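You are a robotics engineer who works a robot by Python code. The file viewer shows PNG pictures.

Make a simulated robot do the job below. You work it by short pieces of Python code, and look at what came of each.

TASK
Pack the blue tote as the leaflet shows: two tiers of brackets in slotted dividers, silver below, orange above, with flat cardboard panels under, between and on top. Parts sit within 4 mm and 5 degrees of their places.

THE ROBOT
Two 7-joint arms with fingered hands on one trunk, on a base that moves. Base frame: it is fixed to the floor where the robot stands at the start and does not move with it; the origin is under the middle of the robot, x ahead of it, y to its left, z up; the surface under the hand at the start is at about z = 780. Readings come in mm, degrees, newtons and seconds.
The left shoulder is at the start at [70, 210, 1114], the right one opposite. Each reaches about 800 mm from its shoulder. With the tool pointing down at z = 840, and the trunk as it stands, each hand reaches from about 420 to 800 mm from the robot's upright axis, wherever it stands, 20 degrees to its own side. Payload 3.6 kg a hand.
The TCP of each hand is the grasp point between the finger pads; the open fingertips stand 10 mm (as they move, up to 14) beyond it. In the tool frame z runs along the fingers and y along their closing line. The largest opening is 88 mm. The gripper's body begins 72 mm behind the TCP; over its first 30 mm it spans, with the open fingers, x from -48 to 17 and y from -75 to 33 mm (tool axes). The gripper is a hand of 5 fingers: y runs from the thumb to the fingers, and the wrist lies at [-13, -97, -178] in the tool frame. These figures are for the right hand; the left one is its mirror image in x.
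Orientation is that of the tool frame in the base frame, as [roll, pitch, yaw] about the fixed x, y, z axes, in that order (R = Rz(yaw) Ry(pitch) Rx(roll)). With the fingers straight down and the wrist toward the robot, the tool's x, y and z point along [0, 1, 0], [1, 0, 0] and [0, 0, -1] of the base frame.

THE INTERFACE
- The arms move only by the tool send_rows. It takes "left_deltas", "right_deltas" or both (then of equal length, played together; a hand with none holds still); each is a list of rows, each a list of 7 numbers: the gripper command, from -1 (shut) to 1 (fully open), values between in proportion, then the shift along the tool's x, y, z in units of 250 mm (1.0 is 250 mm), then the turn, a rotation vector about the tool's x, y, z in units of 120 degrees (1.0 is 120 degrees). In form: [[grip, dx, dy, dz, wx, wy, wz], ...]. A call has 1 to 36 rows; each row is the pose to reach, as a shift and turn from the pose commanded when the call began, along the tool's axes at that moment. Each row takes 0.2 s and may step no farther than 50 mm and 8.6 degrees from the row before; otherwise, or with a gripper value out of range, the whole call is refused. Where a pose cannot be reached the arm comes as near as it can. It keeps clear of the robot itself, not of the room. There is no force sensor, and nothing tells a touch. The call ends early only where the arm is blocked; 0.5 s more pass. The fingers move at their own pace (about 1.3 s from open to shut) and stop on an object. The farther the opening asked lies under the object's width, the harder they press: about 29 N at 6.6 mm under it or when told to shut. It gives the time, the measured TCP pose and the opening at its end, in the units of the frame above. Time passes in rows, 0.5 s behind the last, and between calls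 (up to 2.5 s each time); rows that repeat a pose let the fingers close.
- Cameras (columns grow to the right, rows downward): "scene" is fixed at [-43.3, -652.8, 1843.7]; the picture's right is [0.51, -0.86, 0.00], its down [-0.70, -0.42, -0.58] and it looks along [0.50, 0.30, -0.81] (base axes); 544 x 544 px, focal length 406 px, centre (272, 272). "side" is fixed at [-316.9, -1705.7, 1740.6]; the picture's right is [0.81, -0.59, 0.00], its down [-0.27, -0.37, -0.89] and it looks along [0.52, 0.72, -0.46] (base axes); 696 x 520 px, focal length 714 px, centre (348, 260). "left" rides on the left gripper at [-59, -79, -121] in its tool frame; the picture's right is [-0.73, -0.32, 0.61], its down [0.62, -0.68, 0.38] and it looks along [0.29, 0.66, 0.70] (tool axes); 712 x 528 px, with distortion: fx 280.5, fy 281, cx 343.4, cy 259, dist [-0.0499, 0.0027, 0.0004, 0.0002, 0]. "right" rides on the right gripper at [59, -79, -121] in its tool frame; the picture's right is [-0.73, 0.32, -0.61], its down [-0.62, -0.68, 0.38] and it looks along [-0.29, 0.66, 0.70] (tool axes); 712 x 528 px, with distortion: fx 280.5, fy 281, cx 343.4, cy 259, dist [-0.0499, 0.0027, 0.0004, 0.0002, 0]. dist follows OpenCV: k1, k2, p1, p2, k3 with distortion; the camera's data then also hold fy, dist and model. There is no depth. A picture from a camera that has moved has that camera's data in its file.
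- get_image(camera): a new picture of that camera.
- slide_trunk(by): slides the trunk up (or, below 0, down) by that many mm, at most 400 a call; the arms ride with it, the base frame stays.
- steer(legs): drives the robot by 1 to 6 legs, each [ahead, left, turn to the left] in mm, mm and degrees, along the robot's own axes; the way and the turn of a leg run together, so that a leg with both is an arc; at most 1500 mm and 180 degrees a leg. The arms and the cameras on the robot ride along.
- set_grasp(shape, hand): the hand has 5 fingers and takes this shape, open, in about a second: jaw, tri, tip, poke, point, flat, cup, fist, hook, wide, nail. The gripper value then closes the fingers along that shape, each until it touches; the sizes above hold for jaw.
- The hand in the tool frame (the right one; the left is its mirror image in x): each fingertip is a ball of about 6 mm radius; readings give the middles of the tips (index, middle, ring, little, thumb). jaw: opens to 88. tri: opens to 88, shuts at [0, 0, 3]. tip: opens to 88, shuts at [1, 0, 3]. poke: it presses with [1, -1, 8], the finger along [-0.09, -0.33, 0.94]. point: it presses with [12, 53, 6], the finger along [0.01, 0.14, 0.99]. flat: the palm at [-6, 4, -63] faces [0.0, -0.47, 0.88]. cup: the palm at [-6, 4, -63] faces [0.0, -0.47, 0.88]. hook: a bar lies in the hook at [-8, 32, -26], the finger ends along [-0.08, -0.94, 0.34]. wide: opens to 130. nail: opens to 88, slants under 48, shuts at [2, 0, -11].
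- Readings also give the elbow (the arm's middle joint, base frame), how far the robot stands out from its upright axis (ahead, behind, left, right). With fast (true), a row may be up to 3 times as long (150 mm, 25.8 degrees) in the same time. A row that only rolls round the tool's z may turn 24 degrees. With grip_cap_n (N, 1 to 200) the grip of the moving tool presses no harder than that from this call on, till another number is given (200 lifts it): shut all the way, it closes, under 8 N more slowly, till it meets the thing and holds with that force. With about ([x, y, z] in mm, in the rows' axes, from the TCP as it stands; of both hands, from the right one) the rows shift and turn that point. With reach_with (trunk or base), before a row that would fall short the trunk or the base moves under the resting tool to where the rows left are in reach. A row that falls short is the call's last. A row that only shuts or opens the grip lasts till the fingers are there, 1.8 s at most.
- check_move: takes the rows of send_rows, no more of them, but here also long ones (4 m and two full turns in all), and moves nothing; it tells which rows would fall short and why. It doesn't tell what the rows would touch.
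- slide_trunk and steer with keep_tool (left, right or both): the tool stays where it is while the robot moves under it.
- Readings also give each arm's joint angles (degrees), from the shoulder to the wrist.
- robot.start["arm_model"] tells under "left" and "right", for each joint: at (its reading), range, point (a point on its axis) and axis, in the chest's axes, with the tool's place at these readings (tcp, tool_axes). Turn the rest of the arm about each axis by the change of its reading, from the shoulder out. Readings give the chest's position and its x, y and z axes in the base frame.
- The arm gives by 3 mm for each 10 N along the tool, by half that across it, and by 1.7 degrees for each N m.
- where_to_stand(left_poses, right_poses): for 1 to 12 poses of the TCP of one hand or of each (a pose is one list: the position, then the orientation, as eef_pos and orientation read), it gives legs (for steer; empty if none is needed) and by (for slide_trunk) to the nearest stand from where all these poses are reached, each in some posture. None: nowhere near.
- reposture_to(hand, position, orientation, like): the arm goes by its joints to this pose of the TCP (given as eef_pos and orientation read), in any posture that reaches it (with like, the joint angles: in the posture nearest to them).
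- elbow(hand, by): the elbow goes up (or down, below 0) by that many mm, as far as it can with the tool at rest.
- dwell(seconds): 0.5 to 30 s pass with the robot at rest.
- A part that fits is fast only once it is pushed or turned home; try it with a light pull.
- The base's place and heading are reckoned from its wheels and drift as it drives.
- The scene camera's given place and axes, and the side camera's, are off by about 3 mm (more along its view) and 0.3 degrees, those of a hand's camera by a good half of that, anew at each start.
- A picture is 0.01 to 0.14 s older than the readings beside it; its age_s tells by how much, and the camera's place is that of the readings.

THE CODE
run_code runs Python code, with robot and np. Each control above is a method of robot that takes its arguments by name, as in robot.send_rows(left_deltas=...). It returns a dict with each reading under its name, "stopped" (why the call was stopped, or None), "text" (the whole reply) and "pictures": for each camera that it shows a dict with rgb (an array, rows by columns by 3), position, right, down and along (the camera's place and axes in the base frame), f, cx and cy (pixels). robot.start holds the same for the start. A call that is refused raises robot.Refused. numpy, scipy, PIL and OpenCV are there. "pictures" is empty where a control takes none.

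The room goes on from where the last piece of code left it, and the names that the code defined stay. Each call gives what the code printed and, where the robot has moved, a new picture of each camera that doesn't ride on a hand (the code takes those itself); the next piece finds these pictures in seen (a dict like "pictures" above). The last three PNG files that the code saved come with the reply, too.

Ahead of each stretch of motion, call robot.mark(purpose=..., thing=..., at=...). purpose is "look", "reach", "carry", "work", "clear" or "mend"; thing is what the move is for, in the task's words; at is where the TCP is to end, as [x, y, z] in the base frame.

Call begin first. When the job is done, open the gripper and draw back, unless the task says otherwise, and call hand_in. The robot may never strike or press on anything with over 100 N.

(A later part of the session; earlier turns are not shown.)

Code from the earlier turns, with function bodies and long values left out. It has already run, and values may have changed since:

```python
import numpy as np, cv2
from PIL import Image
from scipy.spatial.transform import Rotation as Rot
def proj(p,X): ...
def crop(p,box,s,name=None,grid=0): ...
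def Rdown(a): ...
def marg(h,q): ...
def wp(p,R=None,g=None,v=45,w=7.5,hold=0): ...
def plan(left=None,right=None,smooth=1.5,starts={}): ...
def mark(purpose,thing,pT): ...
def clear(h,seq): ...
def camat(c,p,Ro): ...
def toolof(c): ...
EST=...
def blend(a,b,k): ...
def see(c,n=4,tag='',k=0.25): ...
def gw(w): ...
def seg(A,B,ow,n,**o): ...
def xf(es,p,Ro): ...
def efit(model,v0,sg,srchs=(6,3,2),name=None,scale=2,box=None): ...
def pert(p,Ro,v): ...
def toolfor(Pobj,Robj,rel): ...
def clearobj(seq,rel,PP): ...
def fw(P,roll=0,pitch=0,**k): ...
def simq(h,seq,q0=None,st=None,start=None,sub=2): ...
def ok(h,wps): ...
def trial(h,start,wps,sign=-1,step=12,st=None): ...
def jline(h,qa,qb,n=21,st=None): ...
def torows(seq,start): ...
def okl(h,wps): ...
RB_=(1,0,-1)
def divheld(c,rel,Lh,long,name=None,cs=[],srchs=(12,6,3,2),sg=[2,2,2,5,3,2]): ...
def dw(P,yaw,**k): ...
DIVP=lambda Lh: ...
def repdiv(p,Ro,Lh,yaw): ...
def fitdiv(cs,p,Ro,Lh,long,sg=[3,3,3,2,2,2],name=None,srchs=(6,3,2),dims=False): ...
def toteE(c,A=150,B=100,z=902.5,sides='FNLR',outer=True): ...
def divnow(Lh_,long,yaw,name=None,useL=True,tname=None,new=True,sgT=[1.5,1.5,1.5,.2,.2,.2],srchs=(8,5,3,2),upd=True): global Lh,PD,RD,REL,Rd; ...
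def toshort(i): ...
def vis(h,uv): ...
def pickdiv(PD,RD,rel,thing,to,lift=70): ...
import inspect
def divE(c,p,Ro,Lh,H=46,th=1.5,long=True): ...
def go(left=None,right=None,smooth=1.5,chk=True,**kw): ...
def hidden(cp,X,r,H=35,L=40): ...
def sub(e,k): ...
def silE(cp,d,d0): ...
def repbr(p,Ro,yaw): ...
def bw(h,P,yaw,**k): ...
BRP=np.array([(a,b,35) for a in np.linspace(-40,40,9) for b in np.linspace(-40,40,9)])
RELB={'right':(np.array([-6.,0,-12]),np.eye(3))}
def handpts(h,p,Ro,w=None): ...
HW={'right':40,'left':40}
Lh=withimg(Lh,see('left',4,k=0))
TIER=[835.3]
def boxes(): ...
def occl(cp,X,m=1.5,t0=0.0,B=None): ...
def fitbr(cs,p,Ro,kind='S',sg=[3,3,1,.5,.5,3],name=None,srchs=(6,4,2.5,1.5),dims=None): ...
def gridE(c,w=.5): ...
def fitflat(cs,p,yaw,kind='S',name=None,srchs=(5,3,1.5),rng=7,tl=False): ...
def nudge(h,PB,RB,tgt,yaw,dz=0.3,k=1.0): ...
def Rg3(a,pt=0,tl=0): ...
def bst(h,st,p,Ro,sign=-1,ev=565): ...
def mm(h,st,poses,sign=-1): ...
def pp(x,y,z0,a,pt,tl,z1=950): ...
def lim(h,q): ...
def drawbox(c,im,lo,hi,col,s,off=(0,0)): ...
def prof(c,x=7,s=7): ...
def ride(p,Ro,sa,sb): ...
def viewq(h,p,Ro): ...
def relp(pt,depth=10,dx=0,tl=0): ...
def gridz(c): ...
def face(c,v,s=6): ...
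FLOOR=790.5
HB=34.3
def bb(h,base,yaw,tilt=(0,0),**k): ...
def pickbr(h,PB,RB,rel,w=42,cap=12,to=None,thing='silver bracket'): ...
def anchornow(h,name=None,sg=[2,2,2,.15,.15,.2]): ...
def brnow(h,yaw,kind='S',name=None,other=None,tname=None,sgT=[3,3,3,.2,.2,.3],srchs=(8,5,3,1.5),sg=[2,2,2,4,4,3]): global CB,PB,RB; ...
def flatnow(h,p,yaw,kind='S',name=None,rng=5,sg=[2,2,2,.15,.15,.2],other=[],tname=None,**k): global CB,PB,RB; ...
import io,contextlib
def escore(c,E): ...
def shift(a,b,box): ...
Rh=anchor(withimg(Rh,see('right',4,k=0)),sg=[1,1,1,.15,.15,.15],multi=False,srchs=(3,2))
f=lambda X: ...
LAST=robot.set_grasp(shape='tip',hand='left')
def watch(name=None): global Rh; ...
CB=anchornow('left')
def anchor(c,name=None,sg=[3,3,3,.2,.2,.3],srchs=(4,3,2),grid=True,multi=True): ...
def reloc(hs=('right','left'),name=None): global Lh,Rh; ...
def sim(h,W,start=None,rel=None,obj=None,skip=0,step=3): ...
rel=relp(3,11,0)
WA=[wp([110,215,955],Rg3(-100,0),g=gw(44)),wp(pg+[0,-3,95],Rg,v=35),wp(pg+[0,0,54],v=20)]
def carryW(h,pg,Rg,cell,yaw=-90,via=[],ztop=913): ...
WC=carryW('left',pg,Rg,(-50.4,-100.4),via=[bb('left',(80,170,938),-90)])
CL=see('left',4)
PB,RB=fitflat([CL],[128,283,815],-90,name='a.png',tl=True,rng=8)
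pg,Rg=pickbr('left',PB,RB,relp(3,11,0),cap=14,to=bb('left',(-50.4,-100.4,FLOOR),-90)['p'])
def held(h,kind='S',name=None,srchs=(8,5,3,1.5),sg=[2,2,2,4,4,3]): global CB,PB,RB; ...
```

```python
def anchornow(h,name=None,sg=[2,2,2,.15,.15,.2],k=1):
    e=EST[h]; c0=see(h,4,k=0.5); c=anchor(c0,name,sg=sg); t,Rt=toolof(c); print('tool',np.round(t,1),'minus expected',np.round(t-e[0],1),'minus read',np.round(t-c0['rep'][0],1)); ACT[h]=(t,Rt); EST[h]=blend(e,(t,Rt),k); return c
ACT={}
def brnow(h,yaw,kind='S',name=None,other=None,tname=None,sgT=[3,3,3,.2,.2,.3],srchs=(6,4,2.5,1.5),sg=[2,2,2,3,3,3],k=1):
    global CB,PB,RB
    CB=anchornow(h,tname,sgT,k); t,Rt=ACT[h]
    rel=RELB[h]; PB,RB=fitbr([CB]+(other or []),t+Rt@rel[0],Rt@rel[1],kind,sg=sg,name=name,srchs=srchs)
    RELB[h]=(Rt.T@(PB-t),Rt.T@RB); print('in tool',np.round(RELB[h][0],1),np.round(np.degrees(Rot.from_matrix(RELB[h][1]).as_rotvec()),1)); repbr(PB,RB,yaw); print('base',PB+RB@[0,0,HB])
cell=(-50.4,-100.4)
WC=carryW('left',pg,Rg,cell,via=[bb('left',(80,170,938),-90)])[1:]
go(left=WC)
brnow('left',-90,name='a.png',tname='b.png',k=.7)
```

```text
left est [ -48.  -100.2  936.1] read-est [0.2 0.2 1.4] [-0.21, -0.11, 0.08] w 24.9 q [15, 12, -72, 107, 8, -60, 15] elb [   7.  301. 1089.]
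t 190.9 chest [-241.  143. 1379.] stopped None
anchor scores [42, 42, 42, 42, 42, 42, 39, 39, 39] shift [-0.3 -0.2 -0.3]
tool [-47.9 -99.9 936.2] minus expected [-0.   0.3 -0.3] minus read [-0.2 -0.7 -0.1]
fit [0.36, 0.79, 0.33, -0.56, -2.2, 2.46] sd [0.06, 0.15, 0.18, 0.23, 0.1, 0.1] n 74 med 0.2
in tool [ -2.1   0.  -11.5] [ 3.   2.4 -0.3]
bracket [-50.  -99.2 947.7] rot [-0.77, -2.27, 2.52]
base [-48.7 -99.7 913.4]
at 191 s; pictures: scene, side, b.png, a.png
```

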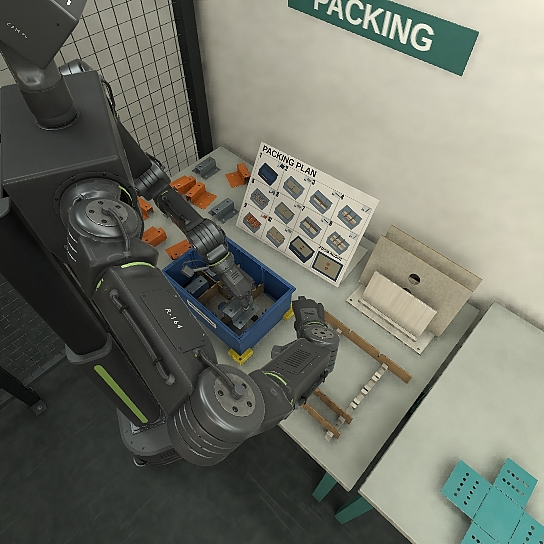

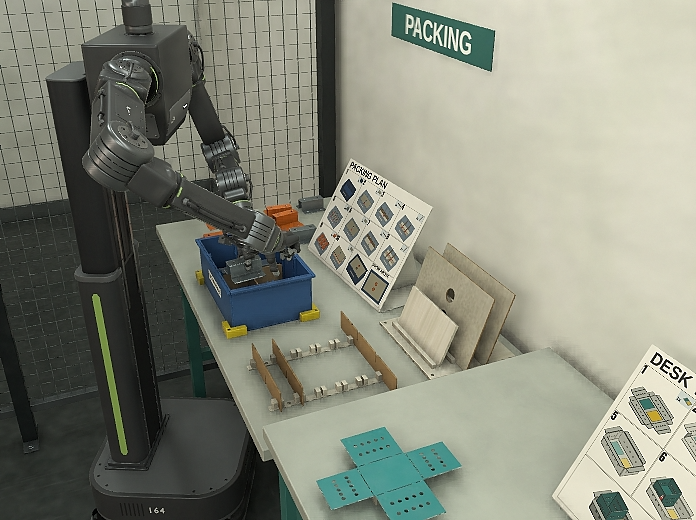

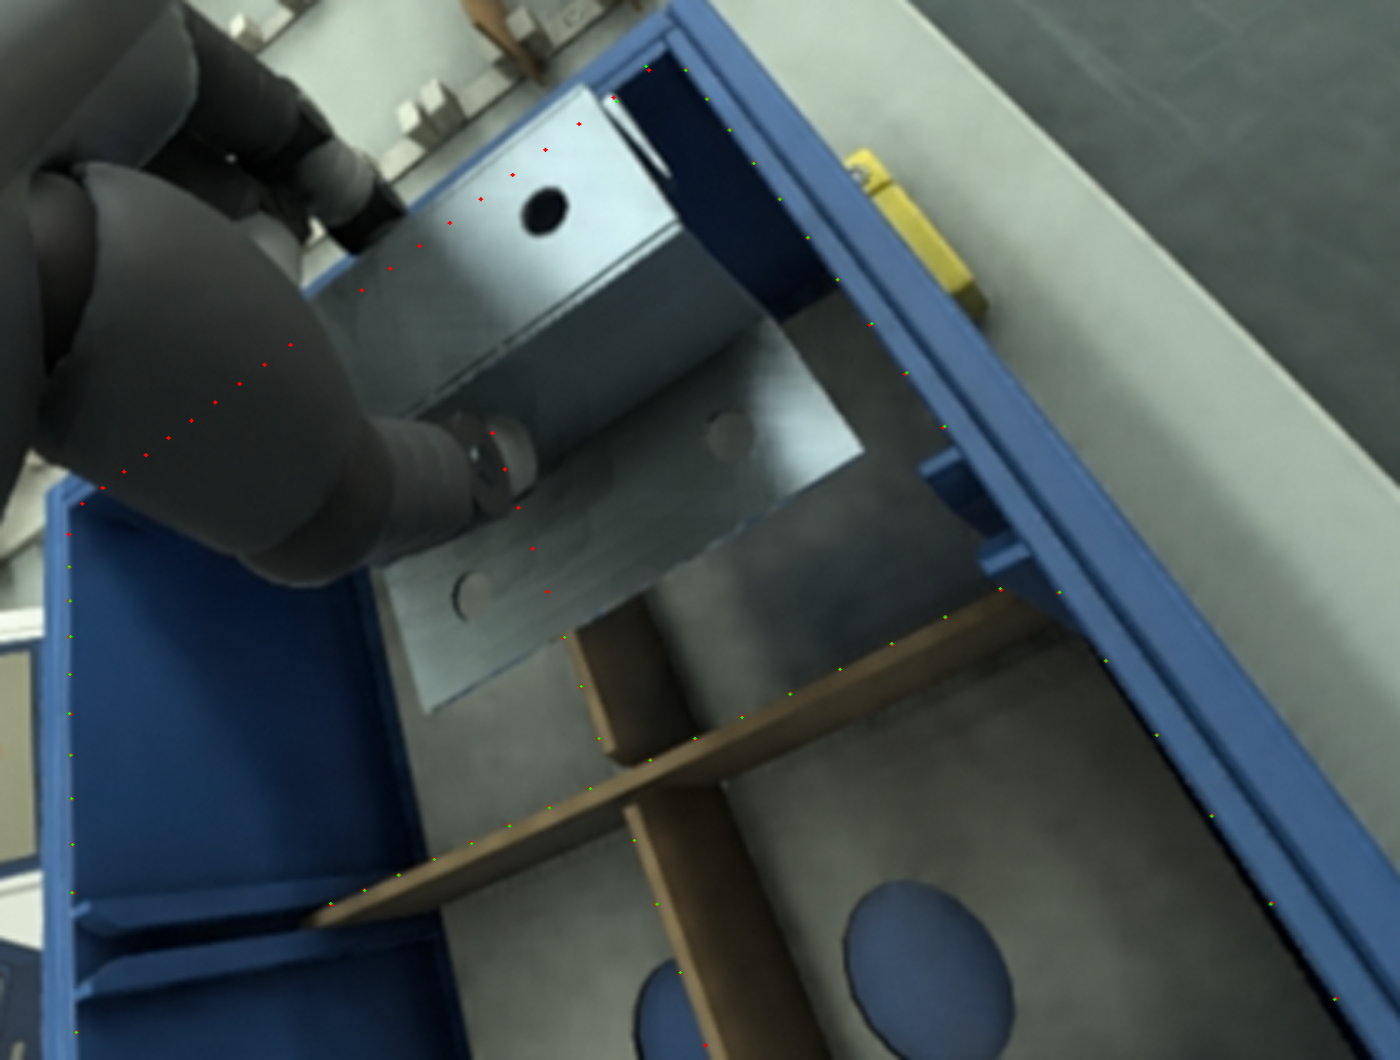

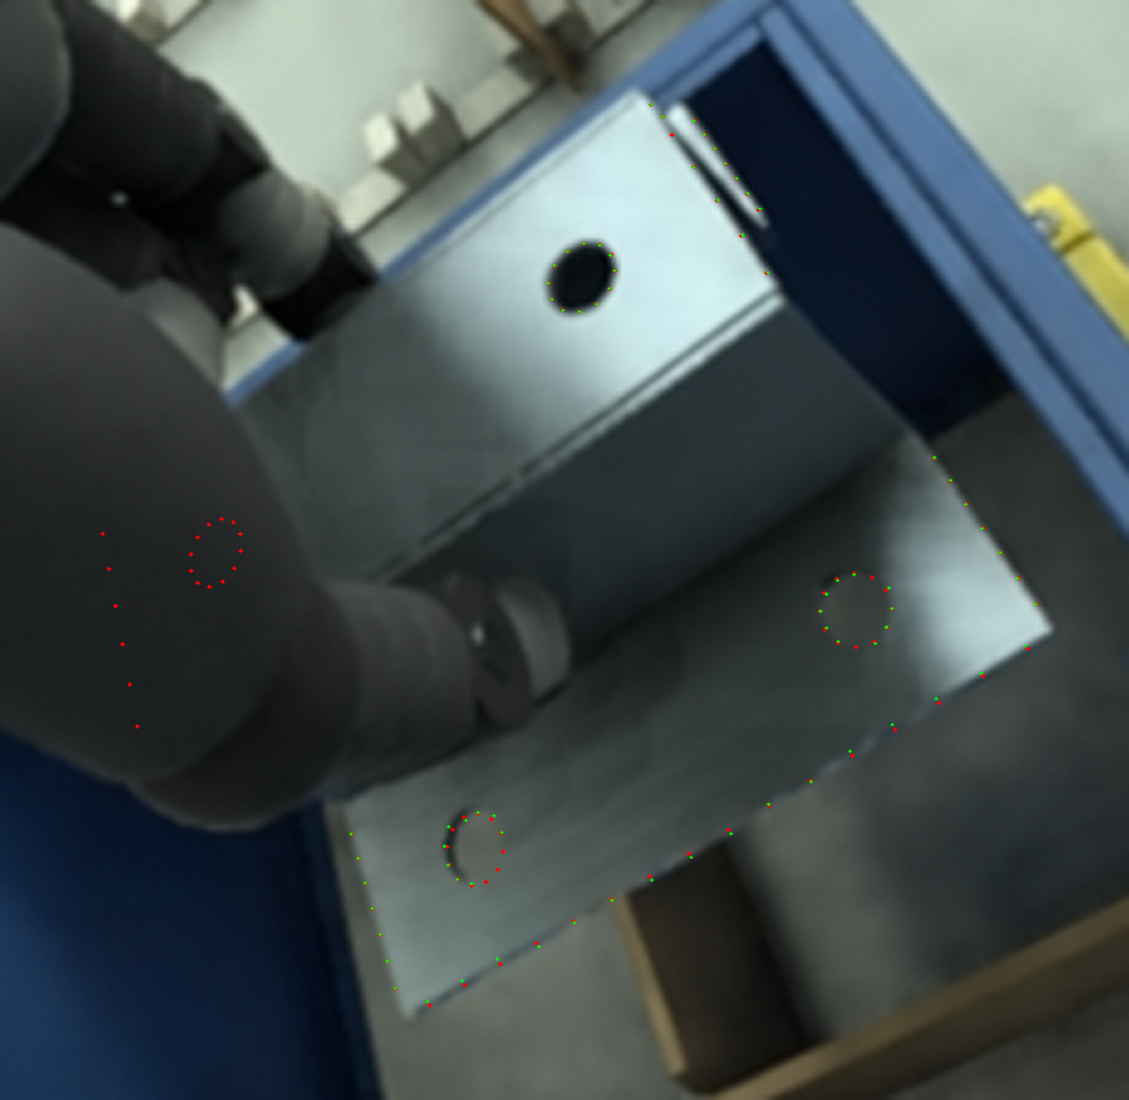

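```python
W=[bb('left',cell+(907,),-90,v=5,w=1.5),bb('left',cell+(812,),-90,v=18),bb('left',cell+(FLOOR+6,),-90,v=8)]
go(left=W,k=0)
print(LAST['left_fingertips'])
brnow('left',-90,name='a.png',tname='b.png',sgT=[2,2,2,.15,.15,.2],sg=[1.5,1.5,1,2,3,3],k=.7)
```

```text
left est [ -48.8 -101.   819.2] read-est [-0.3 -1.1  0.9] [0.09, 0.2, -0.09] w 24.9 q [15, 9, -75, 82, 12, -37, 10] elb [  -3.  285. 1085.]
t 193.6 chest [-241.  142. 1379.] stopped None
[[-0.2, 18.3, 3.1], [7.0, -2.0, -49.8], [21.1, -4.3, -54.9], [31.4, -4.1, -59.4], [-0.2, -21.3, 1.6]]
anchor scores [32, 13, 22, 26, 32, 18, 15, 28, 15] shift [-0.2  0.2  0. ]
tool [ -48.4 -101.5  819.6] minus expected [ 0.4 -0.5  0.3] minus read [-0.9  0.8 -0.4]
fit [-0.04, 0.13, 0.22, -1.25, -0.71, -0.36] sd [0.12, 0.29, 0.36, 0.43, 0.2, 0.21] n 35 med 0.11
in tool [ -2.2  -0.1 -11.7] [1.7 3.1 0.1]
bracket [ -50.  -100.7  831.4] rot [-1.18, -0.58, -0.35]
base [ -49.7 -101.5  797.1]
at 194 s; pictures: scene, side, b.png, a.png
```

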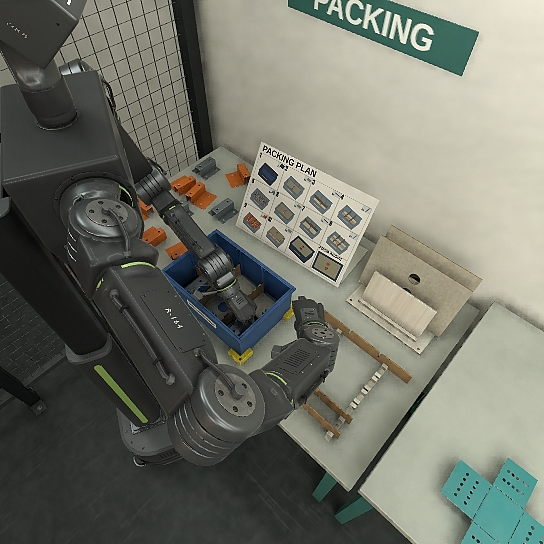

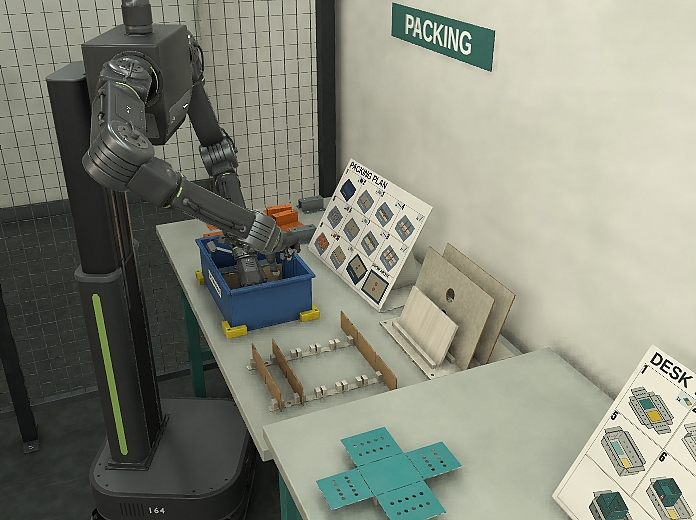

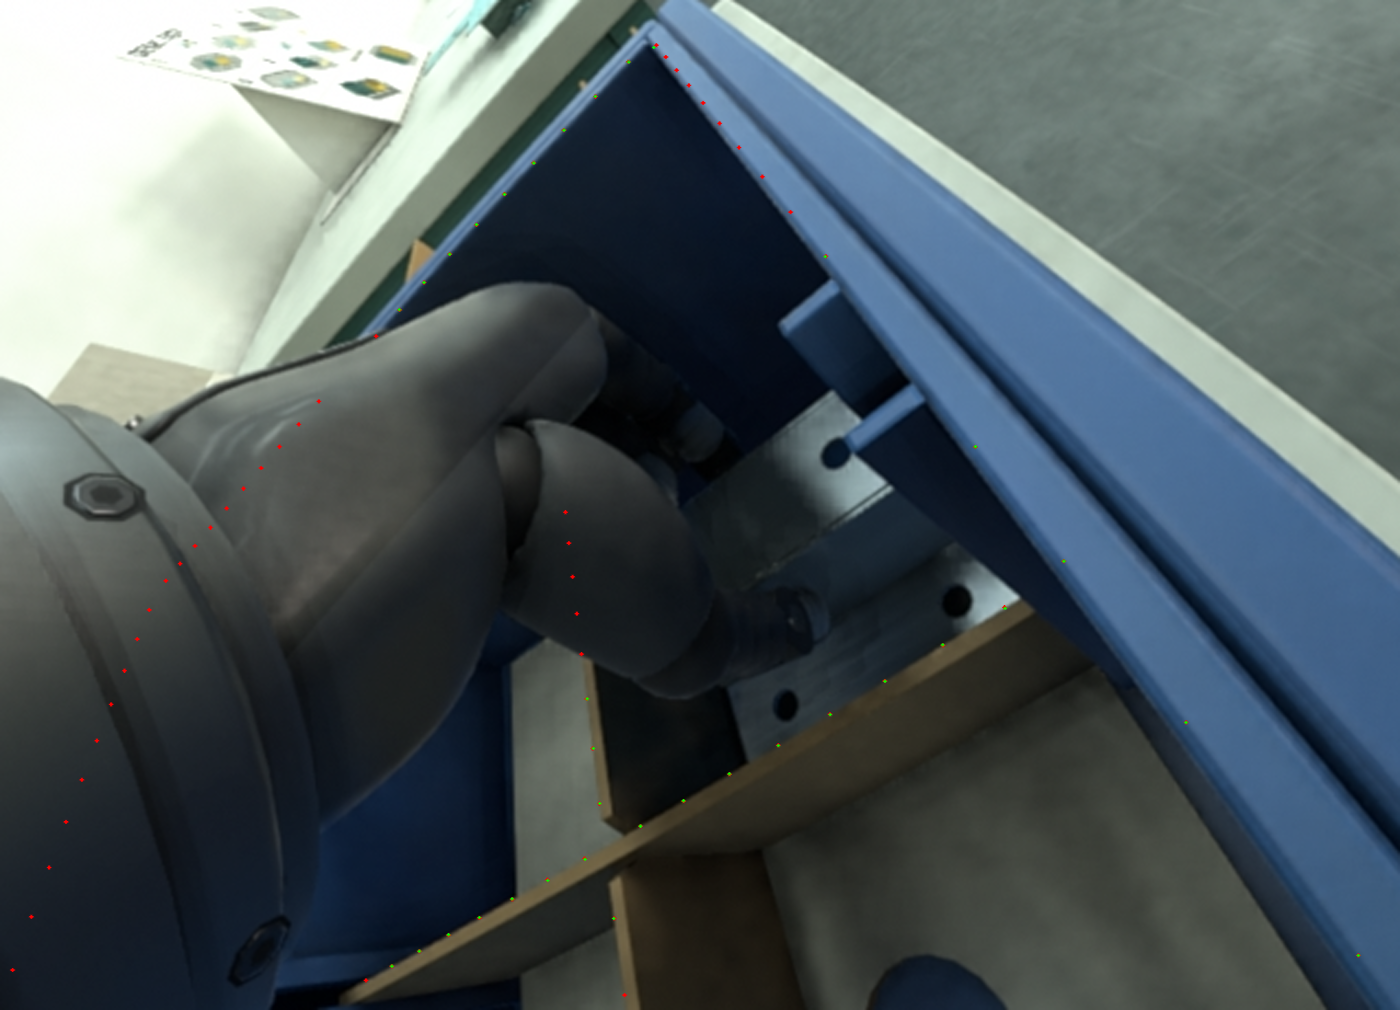

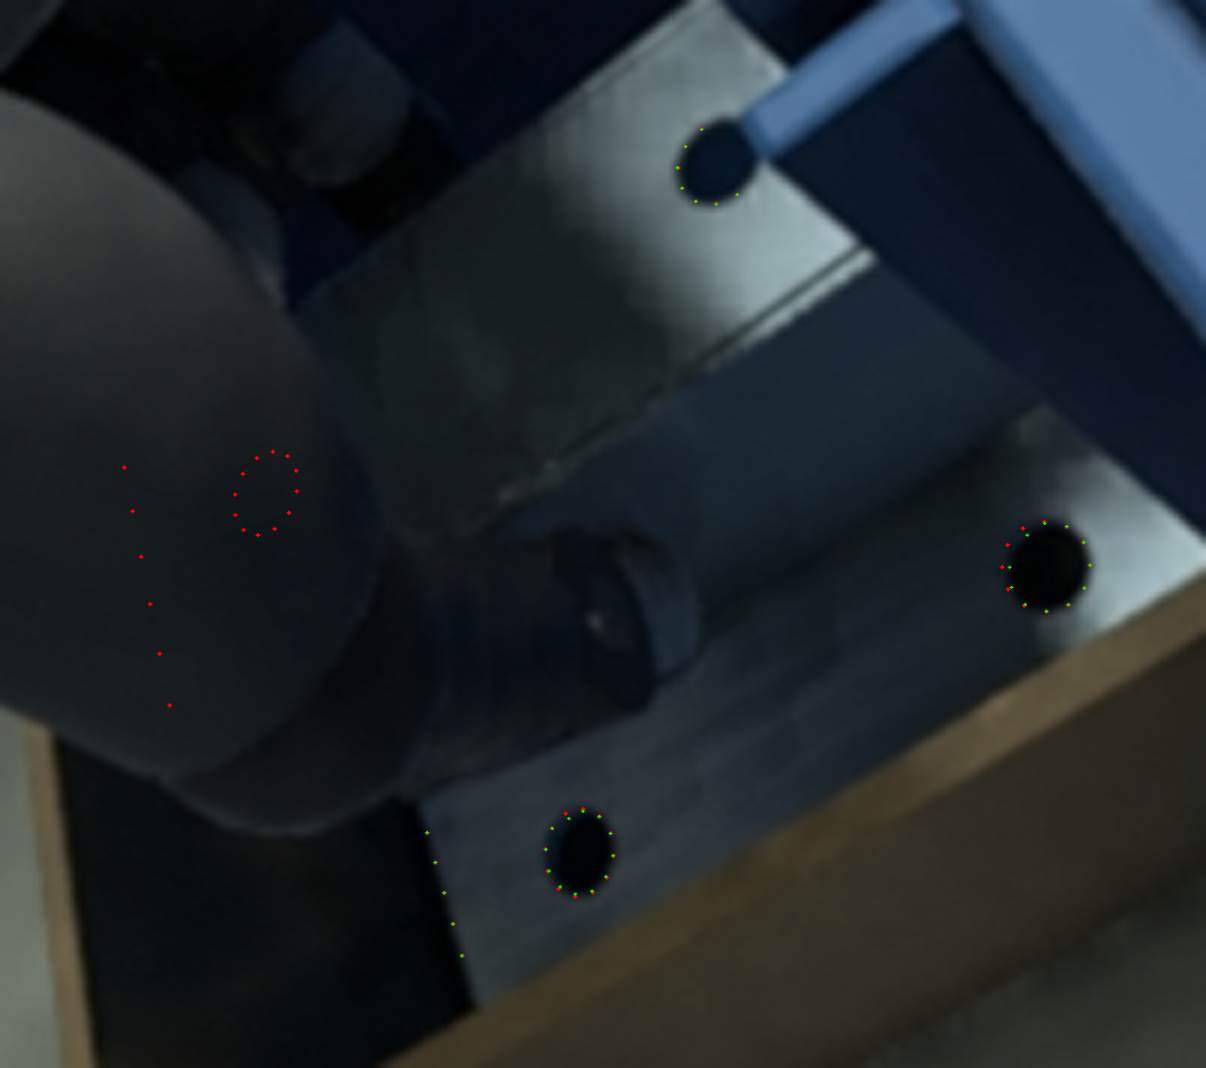

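```python
GOFF=[0,0,0]
def gridE(c,w=.5,off=None):
    z=TIER[0]; E=[]; cp=c['position']; o=dict(pol=-1,ch=RB_,thr=2.5,w=w); Z0=np.array([0,0,902.5]); off=GOFF if off is None else off
    if not z: return E
    s=-np.sign(cp[0])
    for a,b in((-138,-60),(-40,40),(60,138)): E.append(dict(seg((2*s,a,z),(2*s,b,z),(s,0,0),8,**o),d=np.array([1,0,0]),i=0))
    for i,t in((1,-50),(2,50)):
        s=-np.sign(cp[1]-t)
        for a,b in((-88,-8),(8,88)): E.append(dict(seg((a,t+2*s,z),(b,t+2*s,z),(0,s,0),8,**o),d=np.array([0,1,0]),i=i))
    E=[dict(sub(e,~occl(cp,e['X'],m=-.5,t0=.02)),d=e['d'],i=e['i']) for e in E]
    return [dict(e,X=e['X']-Z0+e['d']*off[e['i']]) for e in E if len(e['X'])]
def gridfit(cs):
    Es=[(toteE(c,150,100,0),gridE(c,1.0,[0,0,0])) for c in cs]
    def mod(v):
        return [(c,xf(E0+[dict(e,X=e['X']+e['d']*v[e['i']]+[0,0,v[3]]) for e in G],*pert(np.array([0,0,902.5]),np.eye(3),v[4+6*k:10+6*k]))) for k,(c,(E0,G)) in enumerate(zip(cs,Es))]
    with contextlib.redirect_stdout(io.StringIO()): v=efit(mod,[0]*(4+6*len(cs)),[2,2,2,2]+[1,1,1,.2,.2,.2]*len(cs),srchs=(3,2))
    print('grid offsets u0,v-,v+,z',np.round(v[:4],2),np.round(v[4:],1)); return v
v=gridfit([Lh,Rh]); GOFF[:]=v[:3]; TIER[0]+=v[3]
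Lh2=anchor(Lh,multi=False); 
for v0 in ((-49,97.5),(51.8,99)):
    p,Ro=fitflat([Lh2],[v0[0],v0[1],824.6],-90,rng=0,srchs=(3,1.5)); repbr(p,Ro,-90)
brnow('left',-90,sgT=[1,1,1,.15,.15,.2],sg=[1.5,1.5,1,2,3,3],k=.5)
```

```text
grid offsets u0,v-,v+,z [0.4 0.6 0.3 0.4] [-0.1 -0.   0.1 -0.  -0.1 -0.  -0.1 -0.3  0.  -0.   0.  -0. ]
anchor scores [105] shift [ 0.3 -0.  -0.2]
fit [-0.22, -0.08, 0.4] sd [0.06, 0.05, 0.09] n 122 med 0.24
bracket [-49.2  97.4 824.6] rot [0.0, 0.0, 0.4]
fit [-0.02, -0.05, 0.31] sd [0.04, 0.04, 0.07] n 138 med 0.22
bracket [ 51.8  99.  824.6] rot [0.0, 0.0, 0.31]
anchor scores [31, 8, 22, 8, 14, 18, 22, 36, 23] shift [4.3 0.9 0. ]
tool [ -43.9 -101.   819.7] minus expected [4.6 0.3 0.2] minus read [ 3.6  1.3 -0.3]
fit [-0.01, 0.22, 0.22, -0.08, 0.13, -0.04] sd [0.13, 0.3, 0.39, 0.41, 0.23, 0.28] n 37 med 0.1
in tool [ -2.2  -0.3 -12. ] [1.7 3.  0.2]
bracket [ -45.6 -100.1  831.7] rot [-1.26, -0.36, -0.44]
base [ -45.4 -100.8  797.4]
at 194 s; pictures: none, as the robot has not moved
```

```python
cA_=CB
cB_=anchor(camat(CB,np.array([-48.4,-101.2,819.6]),ACT['left'][1]),sg=[1,1,1,.15,.15,.2],multi=False)
def drawtote(c,box=(120,0,712,528),s=1.6):
    im=crop(c,box,s); E=xf(toteE(c,150,100,0)+gridE(c),np.array([0,0,902.5]),np.eye(3))
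    P=[e['X'] for e in E]+[np.linspace([-94,v,900],[-94,v,800],12) for v in(-58,-42)]+[np.linspace([-94,-58,902],[-100,-58,902],4),np.linspace([-94,-42,902],[-100,-42,902],4)]
    for X in P:
        for uv in proj(c,X):
            if np.abs(uv).max()<2000: cv2.circle(im,tuple(((uv-box[:2]+.5)*s).astype(int).tolist()),2,(255,0,0),-1)
    return im
Image.fromarray(np.hstack([drawtote(cA_),drawtote(cB_)])).save('a.png')
watch('b.png');
```

```text
anchor scores [36] shift [-1.   0.1  0.1]
anchor scores [89] shift [-0.4 -0.2 -0.2]
at 194 s; pictures: a.png, b.png
```

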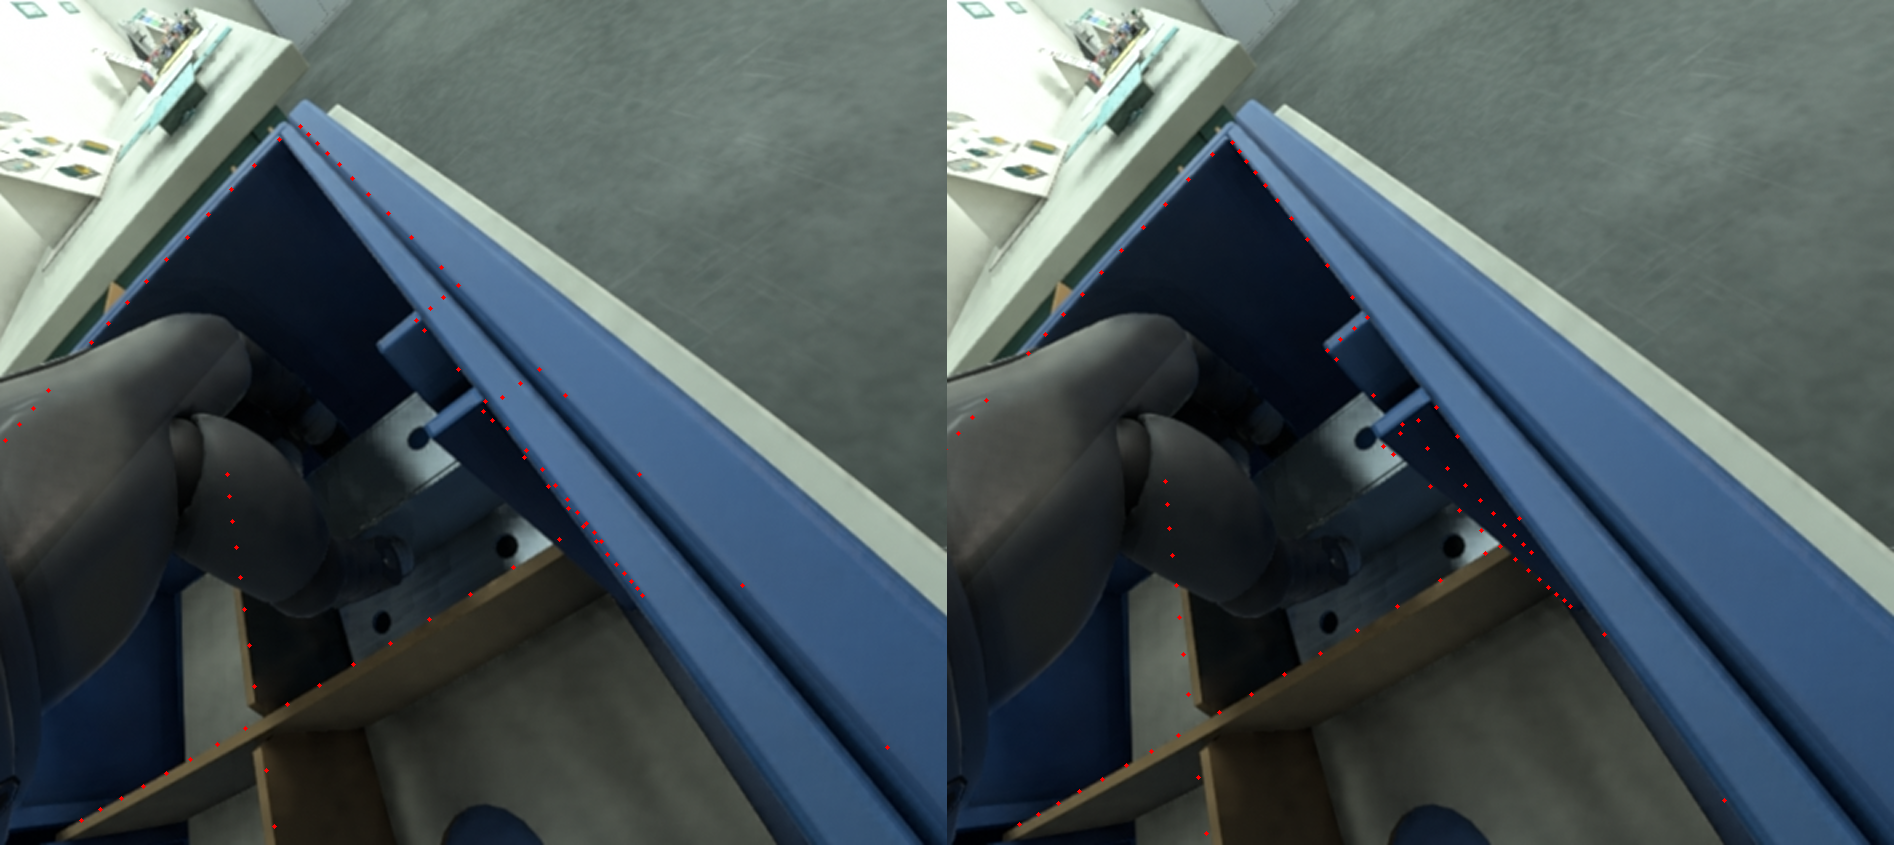

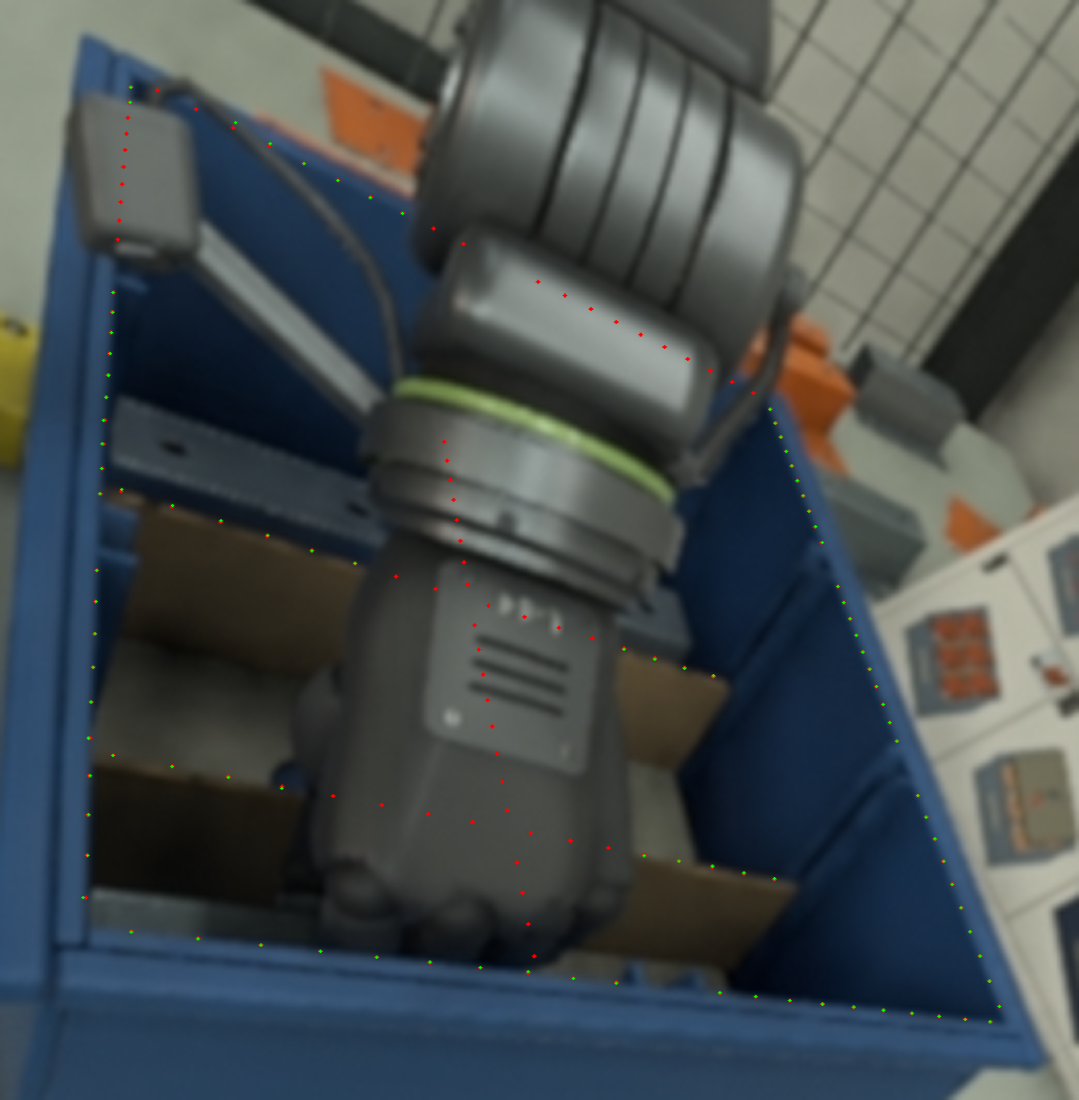

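```python
src=inspect.getsource(anchor).replace("o.append((escore(q,E),q))","o.append((escore(q,E)-(np.linalg.norm(q['position']-c['position'])/pen)**2,q))").replace("multi=True)","multi=True,pen=1.2)"); ANCHOR_SRC=src; exec(src)
EST['left']=(np.array([-48.9,-101.,819.5]),ACT['left'][1])
w=bb('left',cell+(FLOOR+.2,),-90,(-.6,0),v=3,w=1); print(w['p']-EST['left'][0])
go(left=[w],k=0,quiet=True)
def release(h,w=39,thing='silver bracket',up=135):
    p0,R0=EST[h]; mark('clear',thing,p0+[0,0,up]); go(**{h:[wp(p0,R0,g=gw(w),hold=2)]},k=0,quiet=True)
release('left')
CB=anchornow('left',sg=[1,1,1,.15,.15,.2],k=.3); PB,RB=fitflat([CB],cell+(824.6,),-90,name='a.png',rng=3); repbr(PB,RB,-90)
```

```text
[ 0.   0.2 -6.5]
anchor scores [34, -16, 14, -11, 9, 14, -9, 15, -5] shift [-0.3 -0.3 -0. ]
tool [ -49.3 -100.8  813.8] minus expected [-0.5 -0.   0.9] minus read [ 0.2 -0.3 -1. ]
fit [0.23, -0.2, -0.04] sd [1.18, 0.88, 2.22] n 7 med 0.08
bracket [ -53.2 -102.6  824.6] rot [0.0, 0.0, -4.54]
at 197 s; pictures: scene, side, a.png
```

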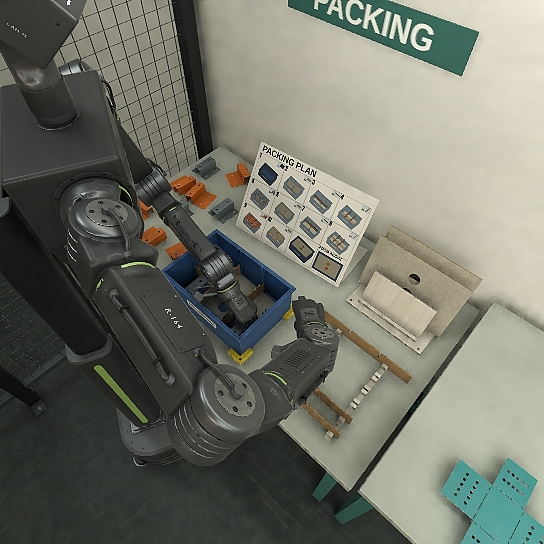

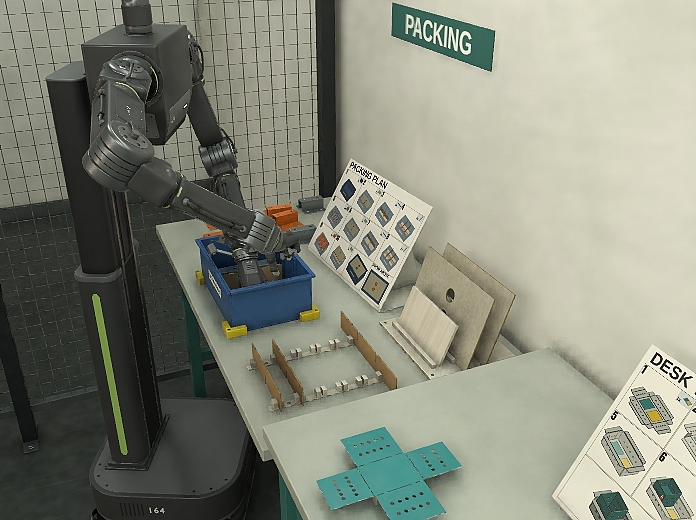

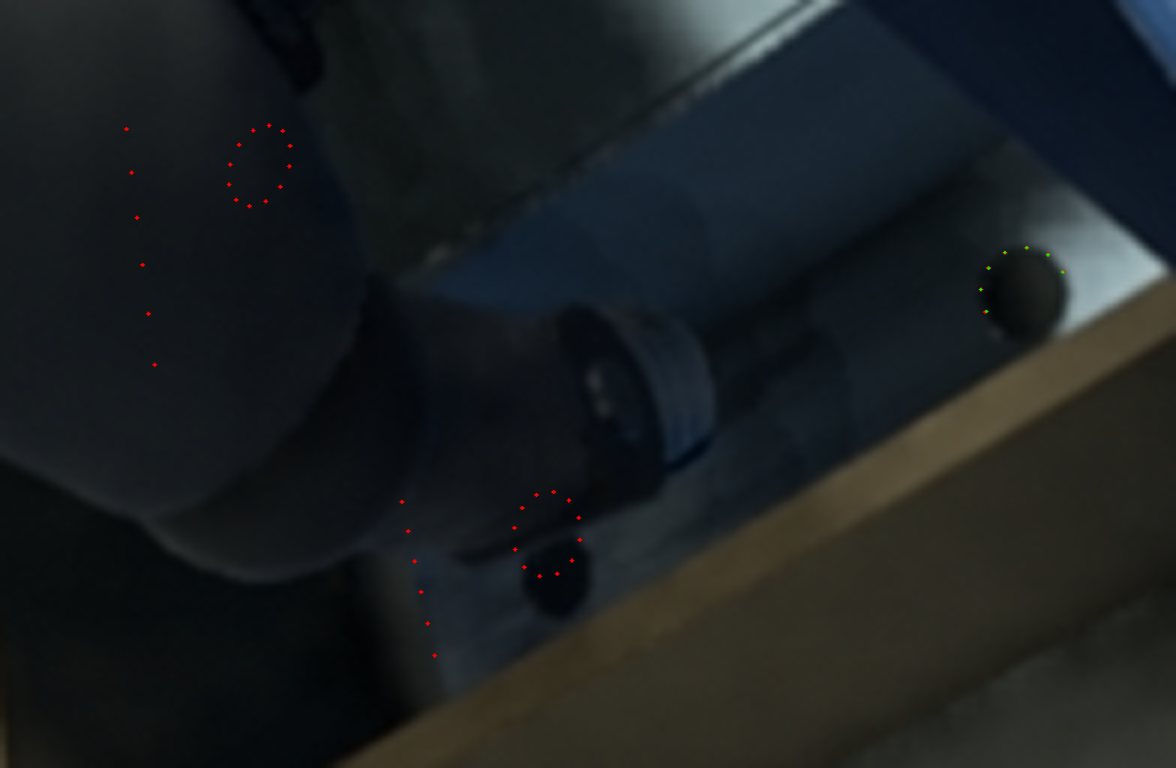

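```python
def rise(h,to=(0,0,135)):
    p0,R0=EST[h]; go(**{h:[wp(p0+[0,0,22],R0,v=9),wp(p0+[0,0,75],v=30),wp(p0+to,v=35)]},k=0,quiet=True)
rise('left',(8,15,140))
CB=anchornow('left',k=.5); PB,RB=fitflat([CB],cell+(824.6,),-90,name='a.png',rng=4); repbr(PB,RB,-90)
rel=relp(3,11,-1,8); RELB['left']=rel; cell=(50.4,-100.4)
pg,Rg=toolfor(np.array([247,289,815.]),Rdown(-90),rel)
WA=[wp([120,190,960],Rg3(-90,3,5),g=gw(44)),wp(pg+[-25,-5,105],Rg,v=40),wp(pg+[0,0,54],v=20)]
WC=[wp(pg+[0,0,20],Rg,v=12),wp(pg+[-25,0,100],v=32),bb('left',(130,200,938),-90),bb('left',(52,-90,930),-90),bb('left',cell+(913,),-90,v=14)]
sim('left',WA+[wp(pg,v=12)]+WC+[bb('left',cell+(FLOOR,),-90,v=15)],rel=rel,skip=19)
```

```text
anchor scores [51, 25, 25, 17, 51, 51, 6, 6, 7] shift [-0.3 -1.3 -1.6]
tool [-40.3 -88.8 952.2] minus expected [ 0.6 -2.9 -1. ] minus read [-0.5  0.1 -1.8]
fit [-0.64, -0.04, -0.31] sd [0.06, 0.08, 0.12] n 85 med 0.2
bracket [ -50.  -100.4  824.6] rot [0.0, 0.0, -0.31]
44 rows; min margin 14 j 4 err 0.3 elbow v 547 273 end q [25, 12, -80, 76, 11, -33, 14]
  hand {'leaf': (37, 15, 8), 'table': (18, 18, 0), 'tote': (10, 43, 10)}
  load {'leaf': (34, 3), 'table': (7, 0), 'tote': (10, 24)}
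   every row is in reach
at 199 s; pictures: scene, side, a.png
```

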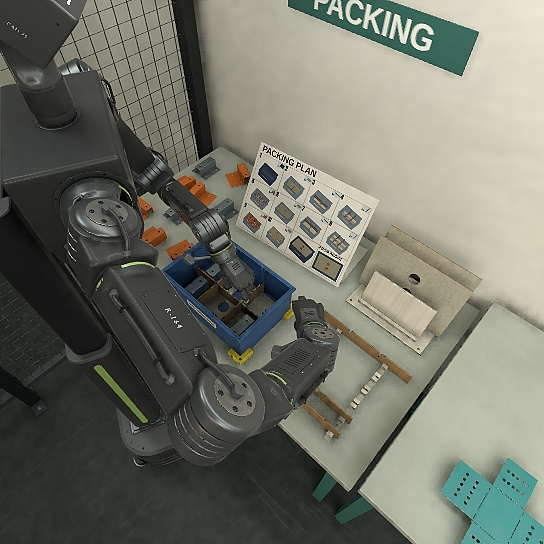

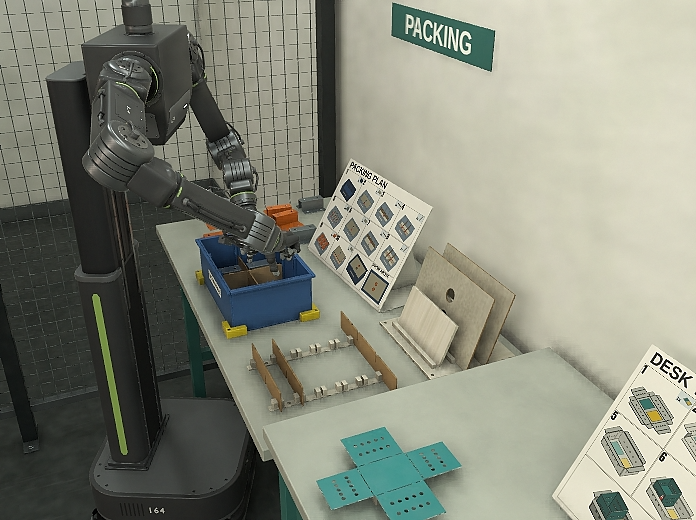

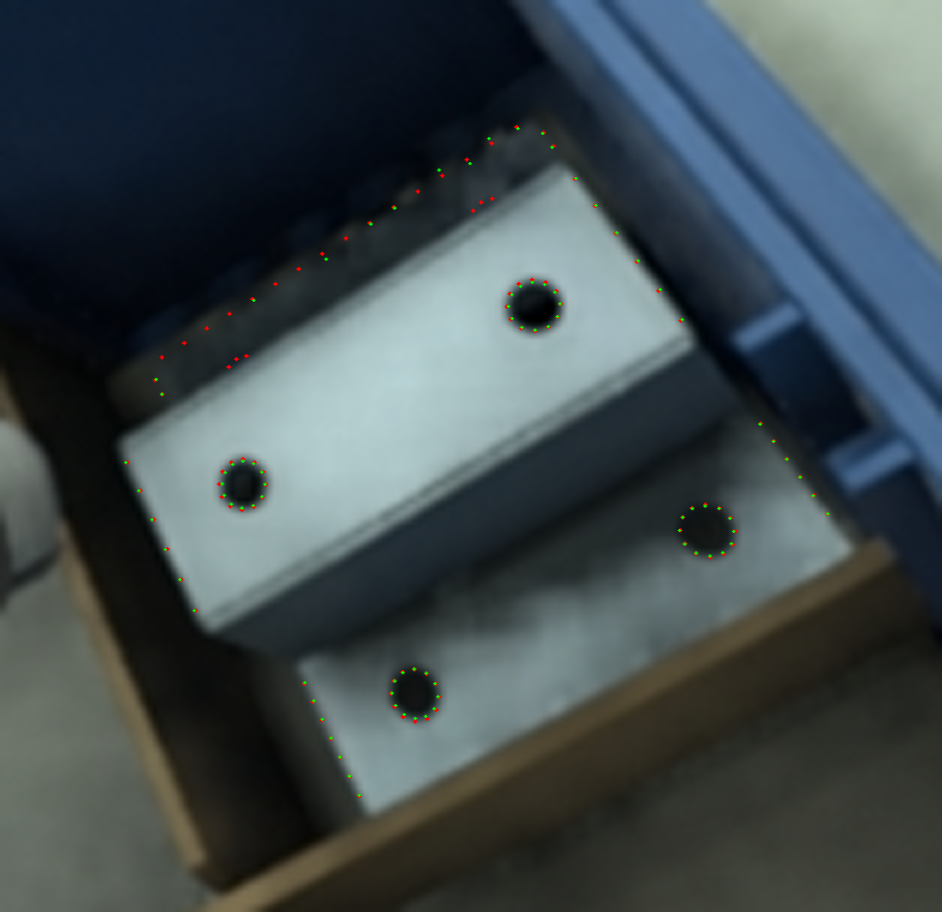

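```python
mark('reach','silver bracket',pg)
go(left=WA)
CL=see('left',4)
PB,RB=fitflat([CL],[247,289,815],-90,name='a.png',tl=True,rng=8); repbr(PB,RB,-90)
Image.fromarray(CL['rgb']).save('c.png')
```

```text
left est [246. 289. 858.] read-est [0.4 1.1 0. ] [0.1, 0.2, -0.21] w 43.2 q [16, 67, -63, 85, 130, -23, -103] elb [  80.  527. 1247.]
t 203.2 chest [-240.  144. 1378.] stopped None
fit [-0.45, -0.32, -0.31, 0.2] sd [0.09, 0.08, 0.08, 0.2] n 97 med 0.2
bracket [247.5 287.7 815.2] rot [0.0, 0.0, -0.31]
at 203 s; pictures: scene, side, a.png, c.png
```

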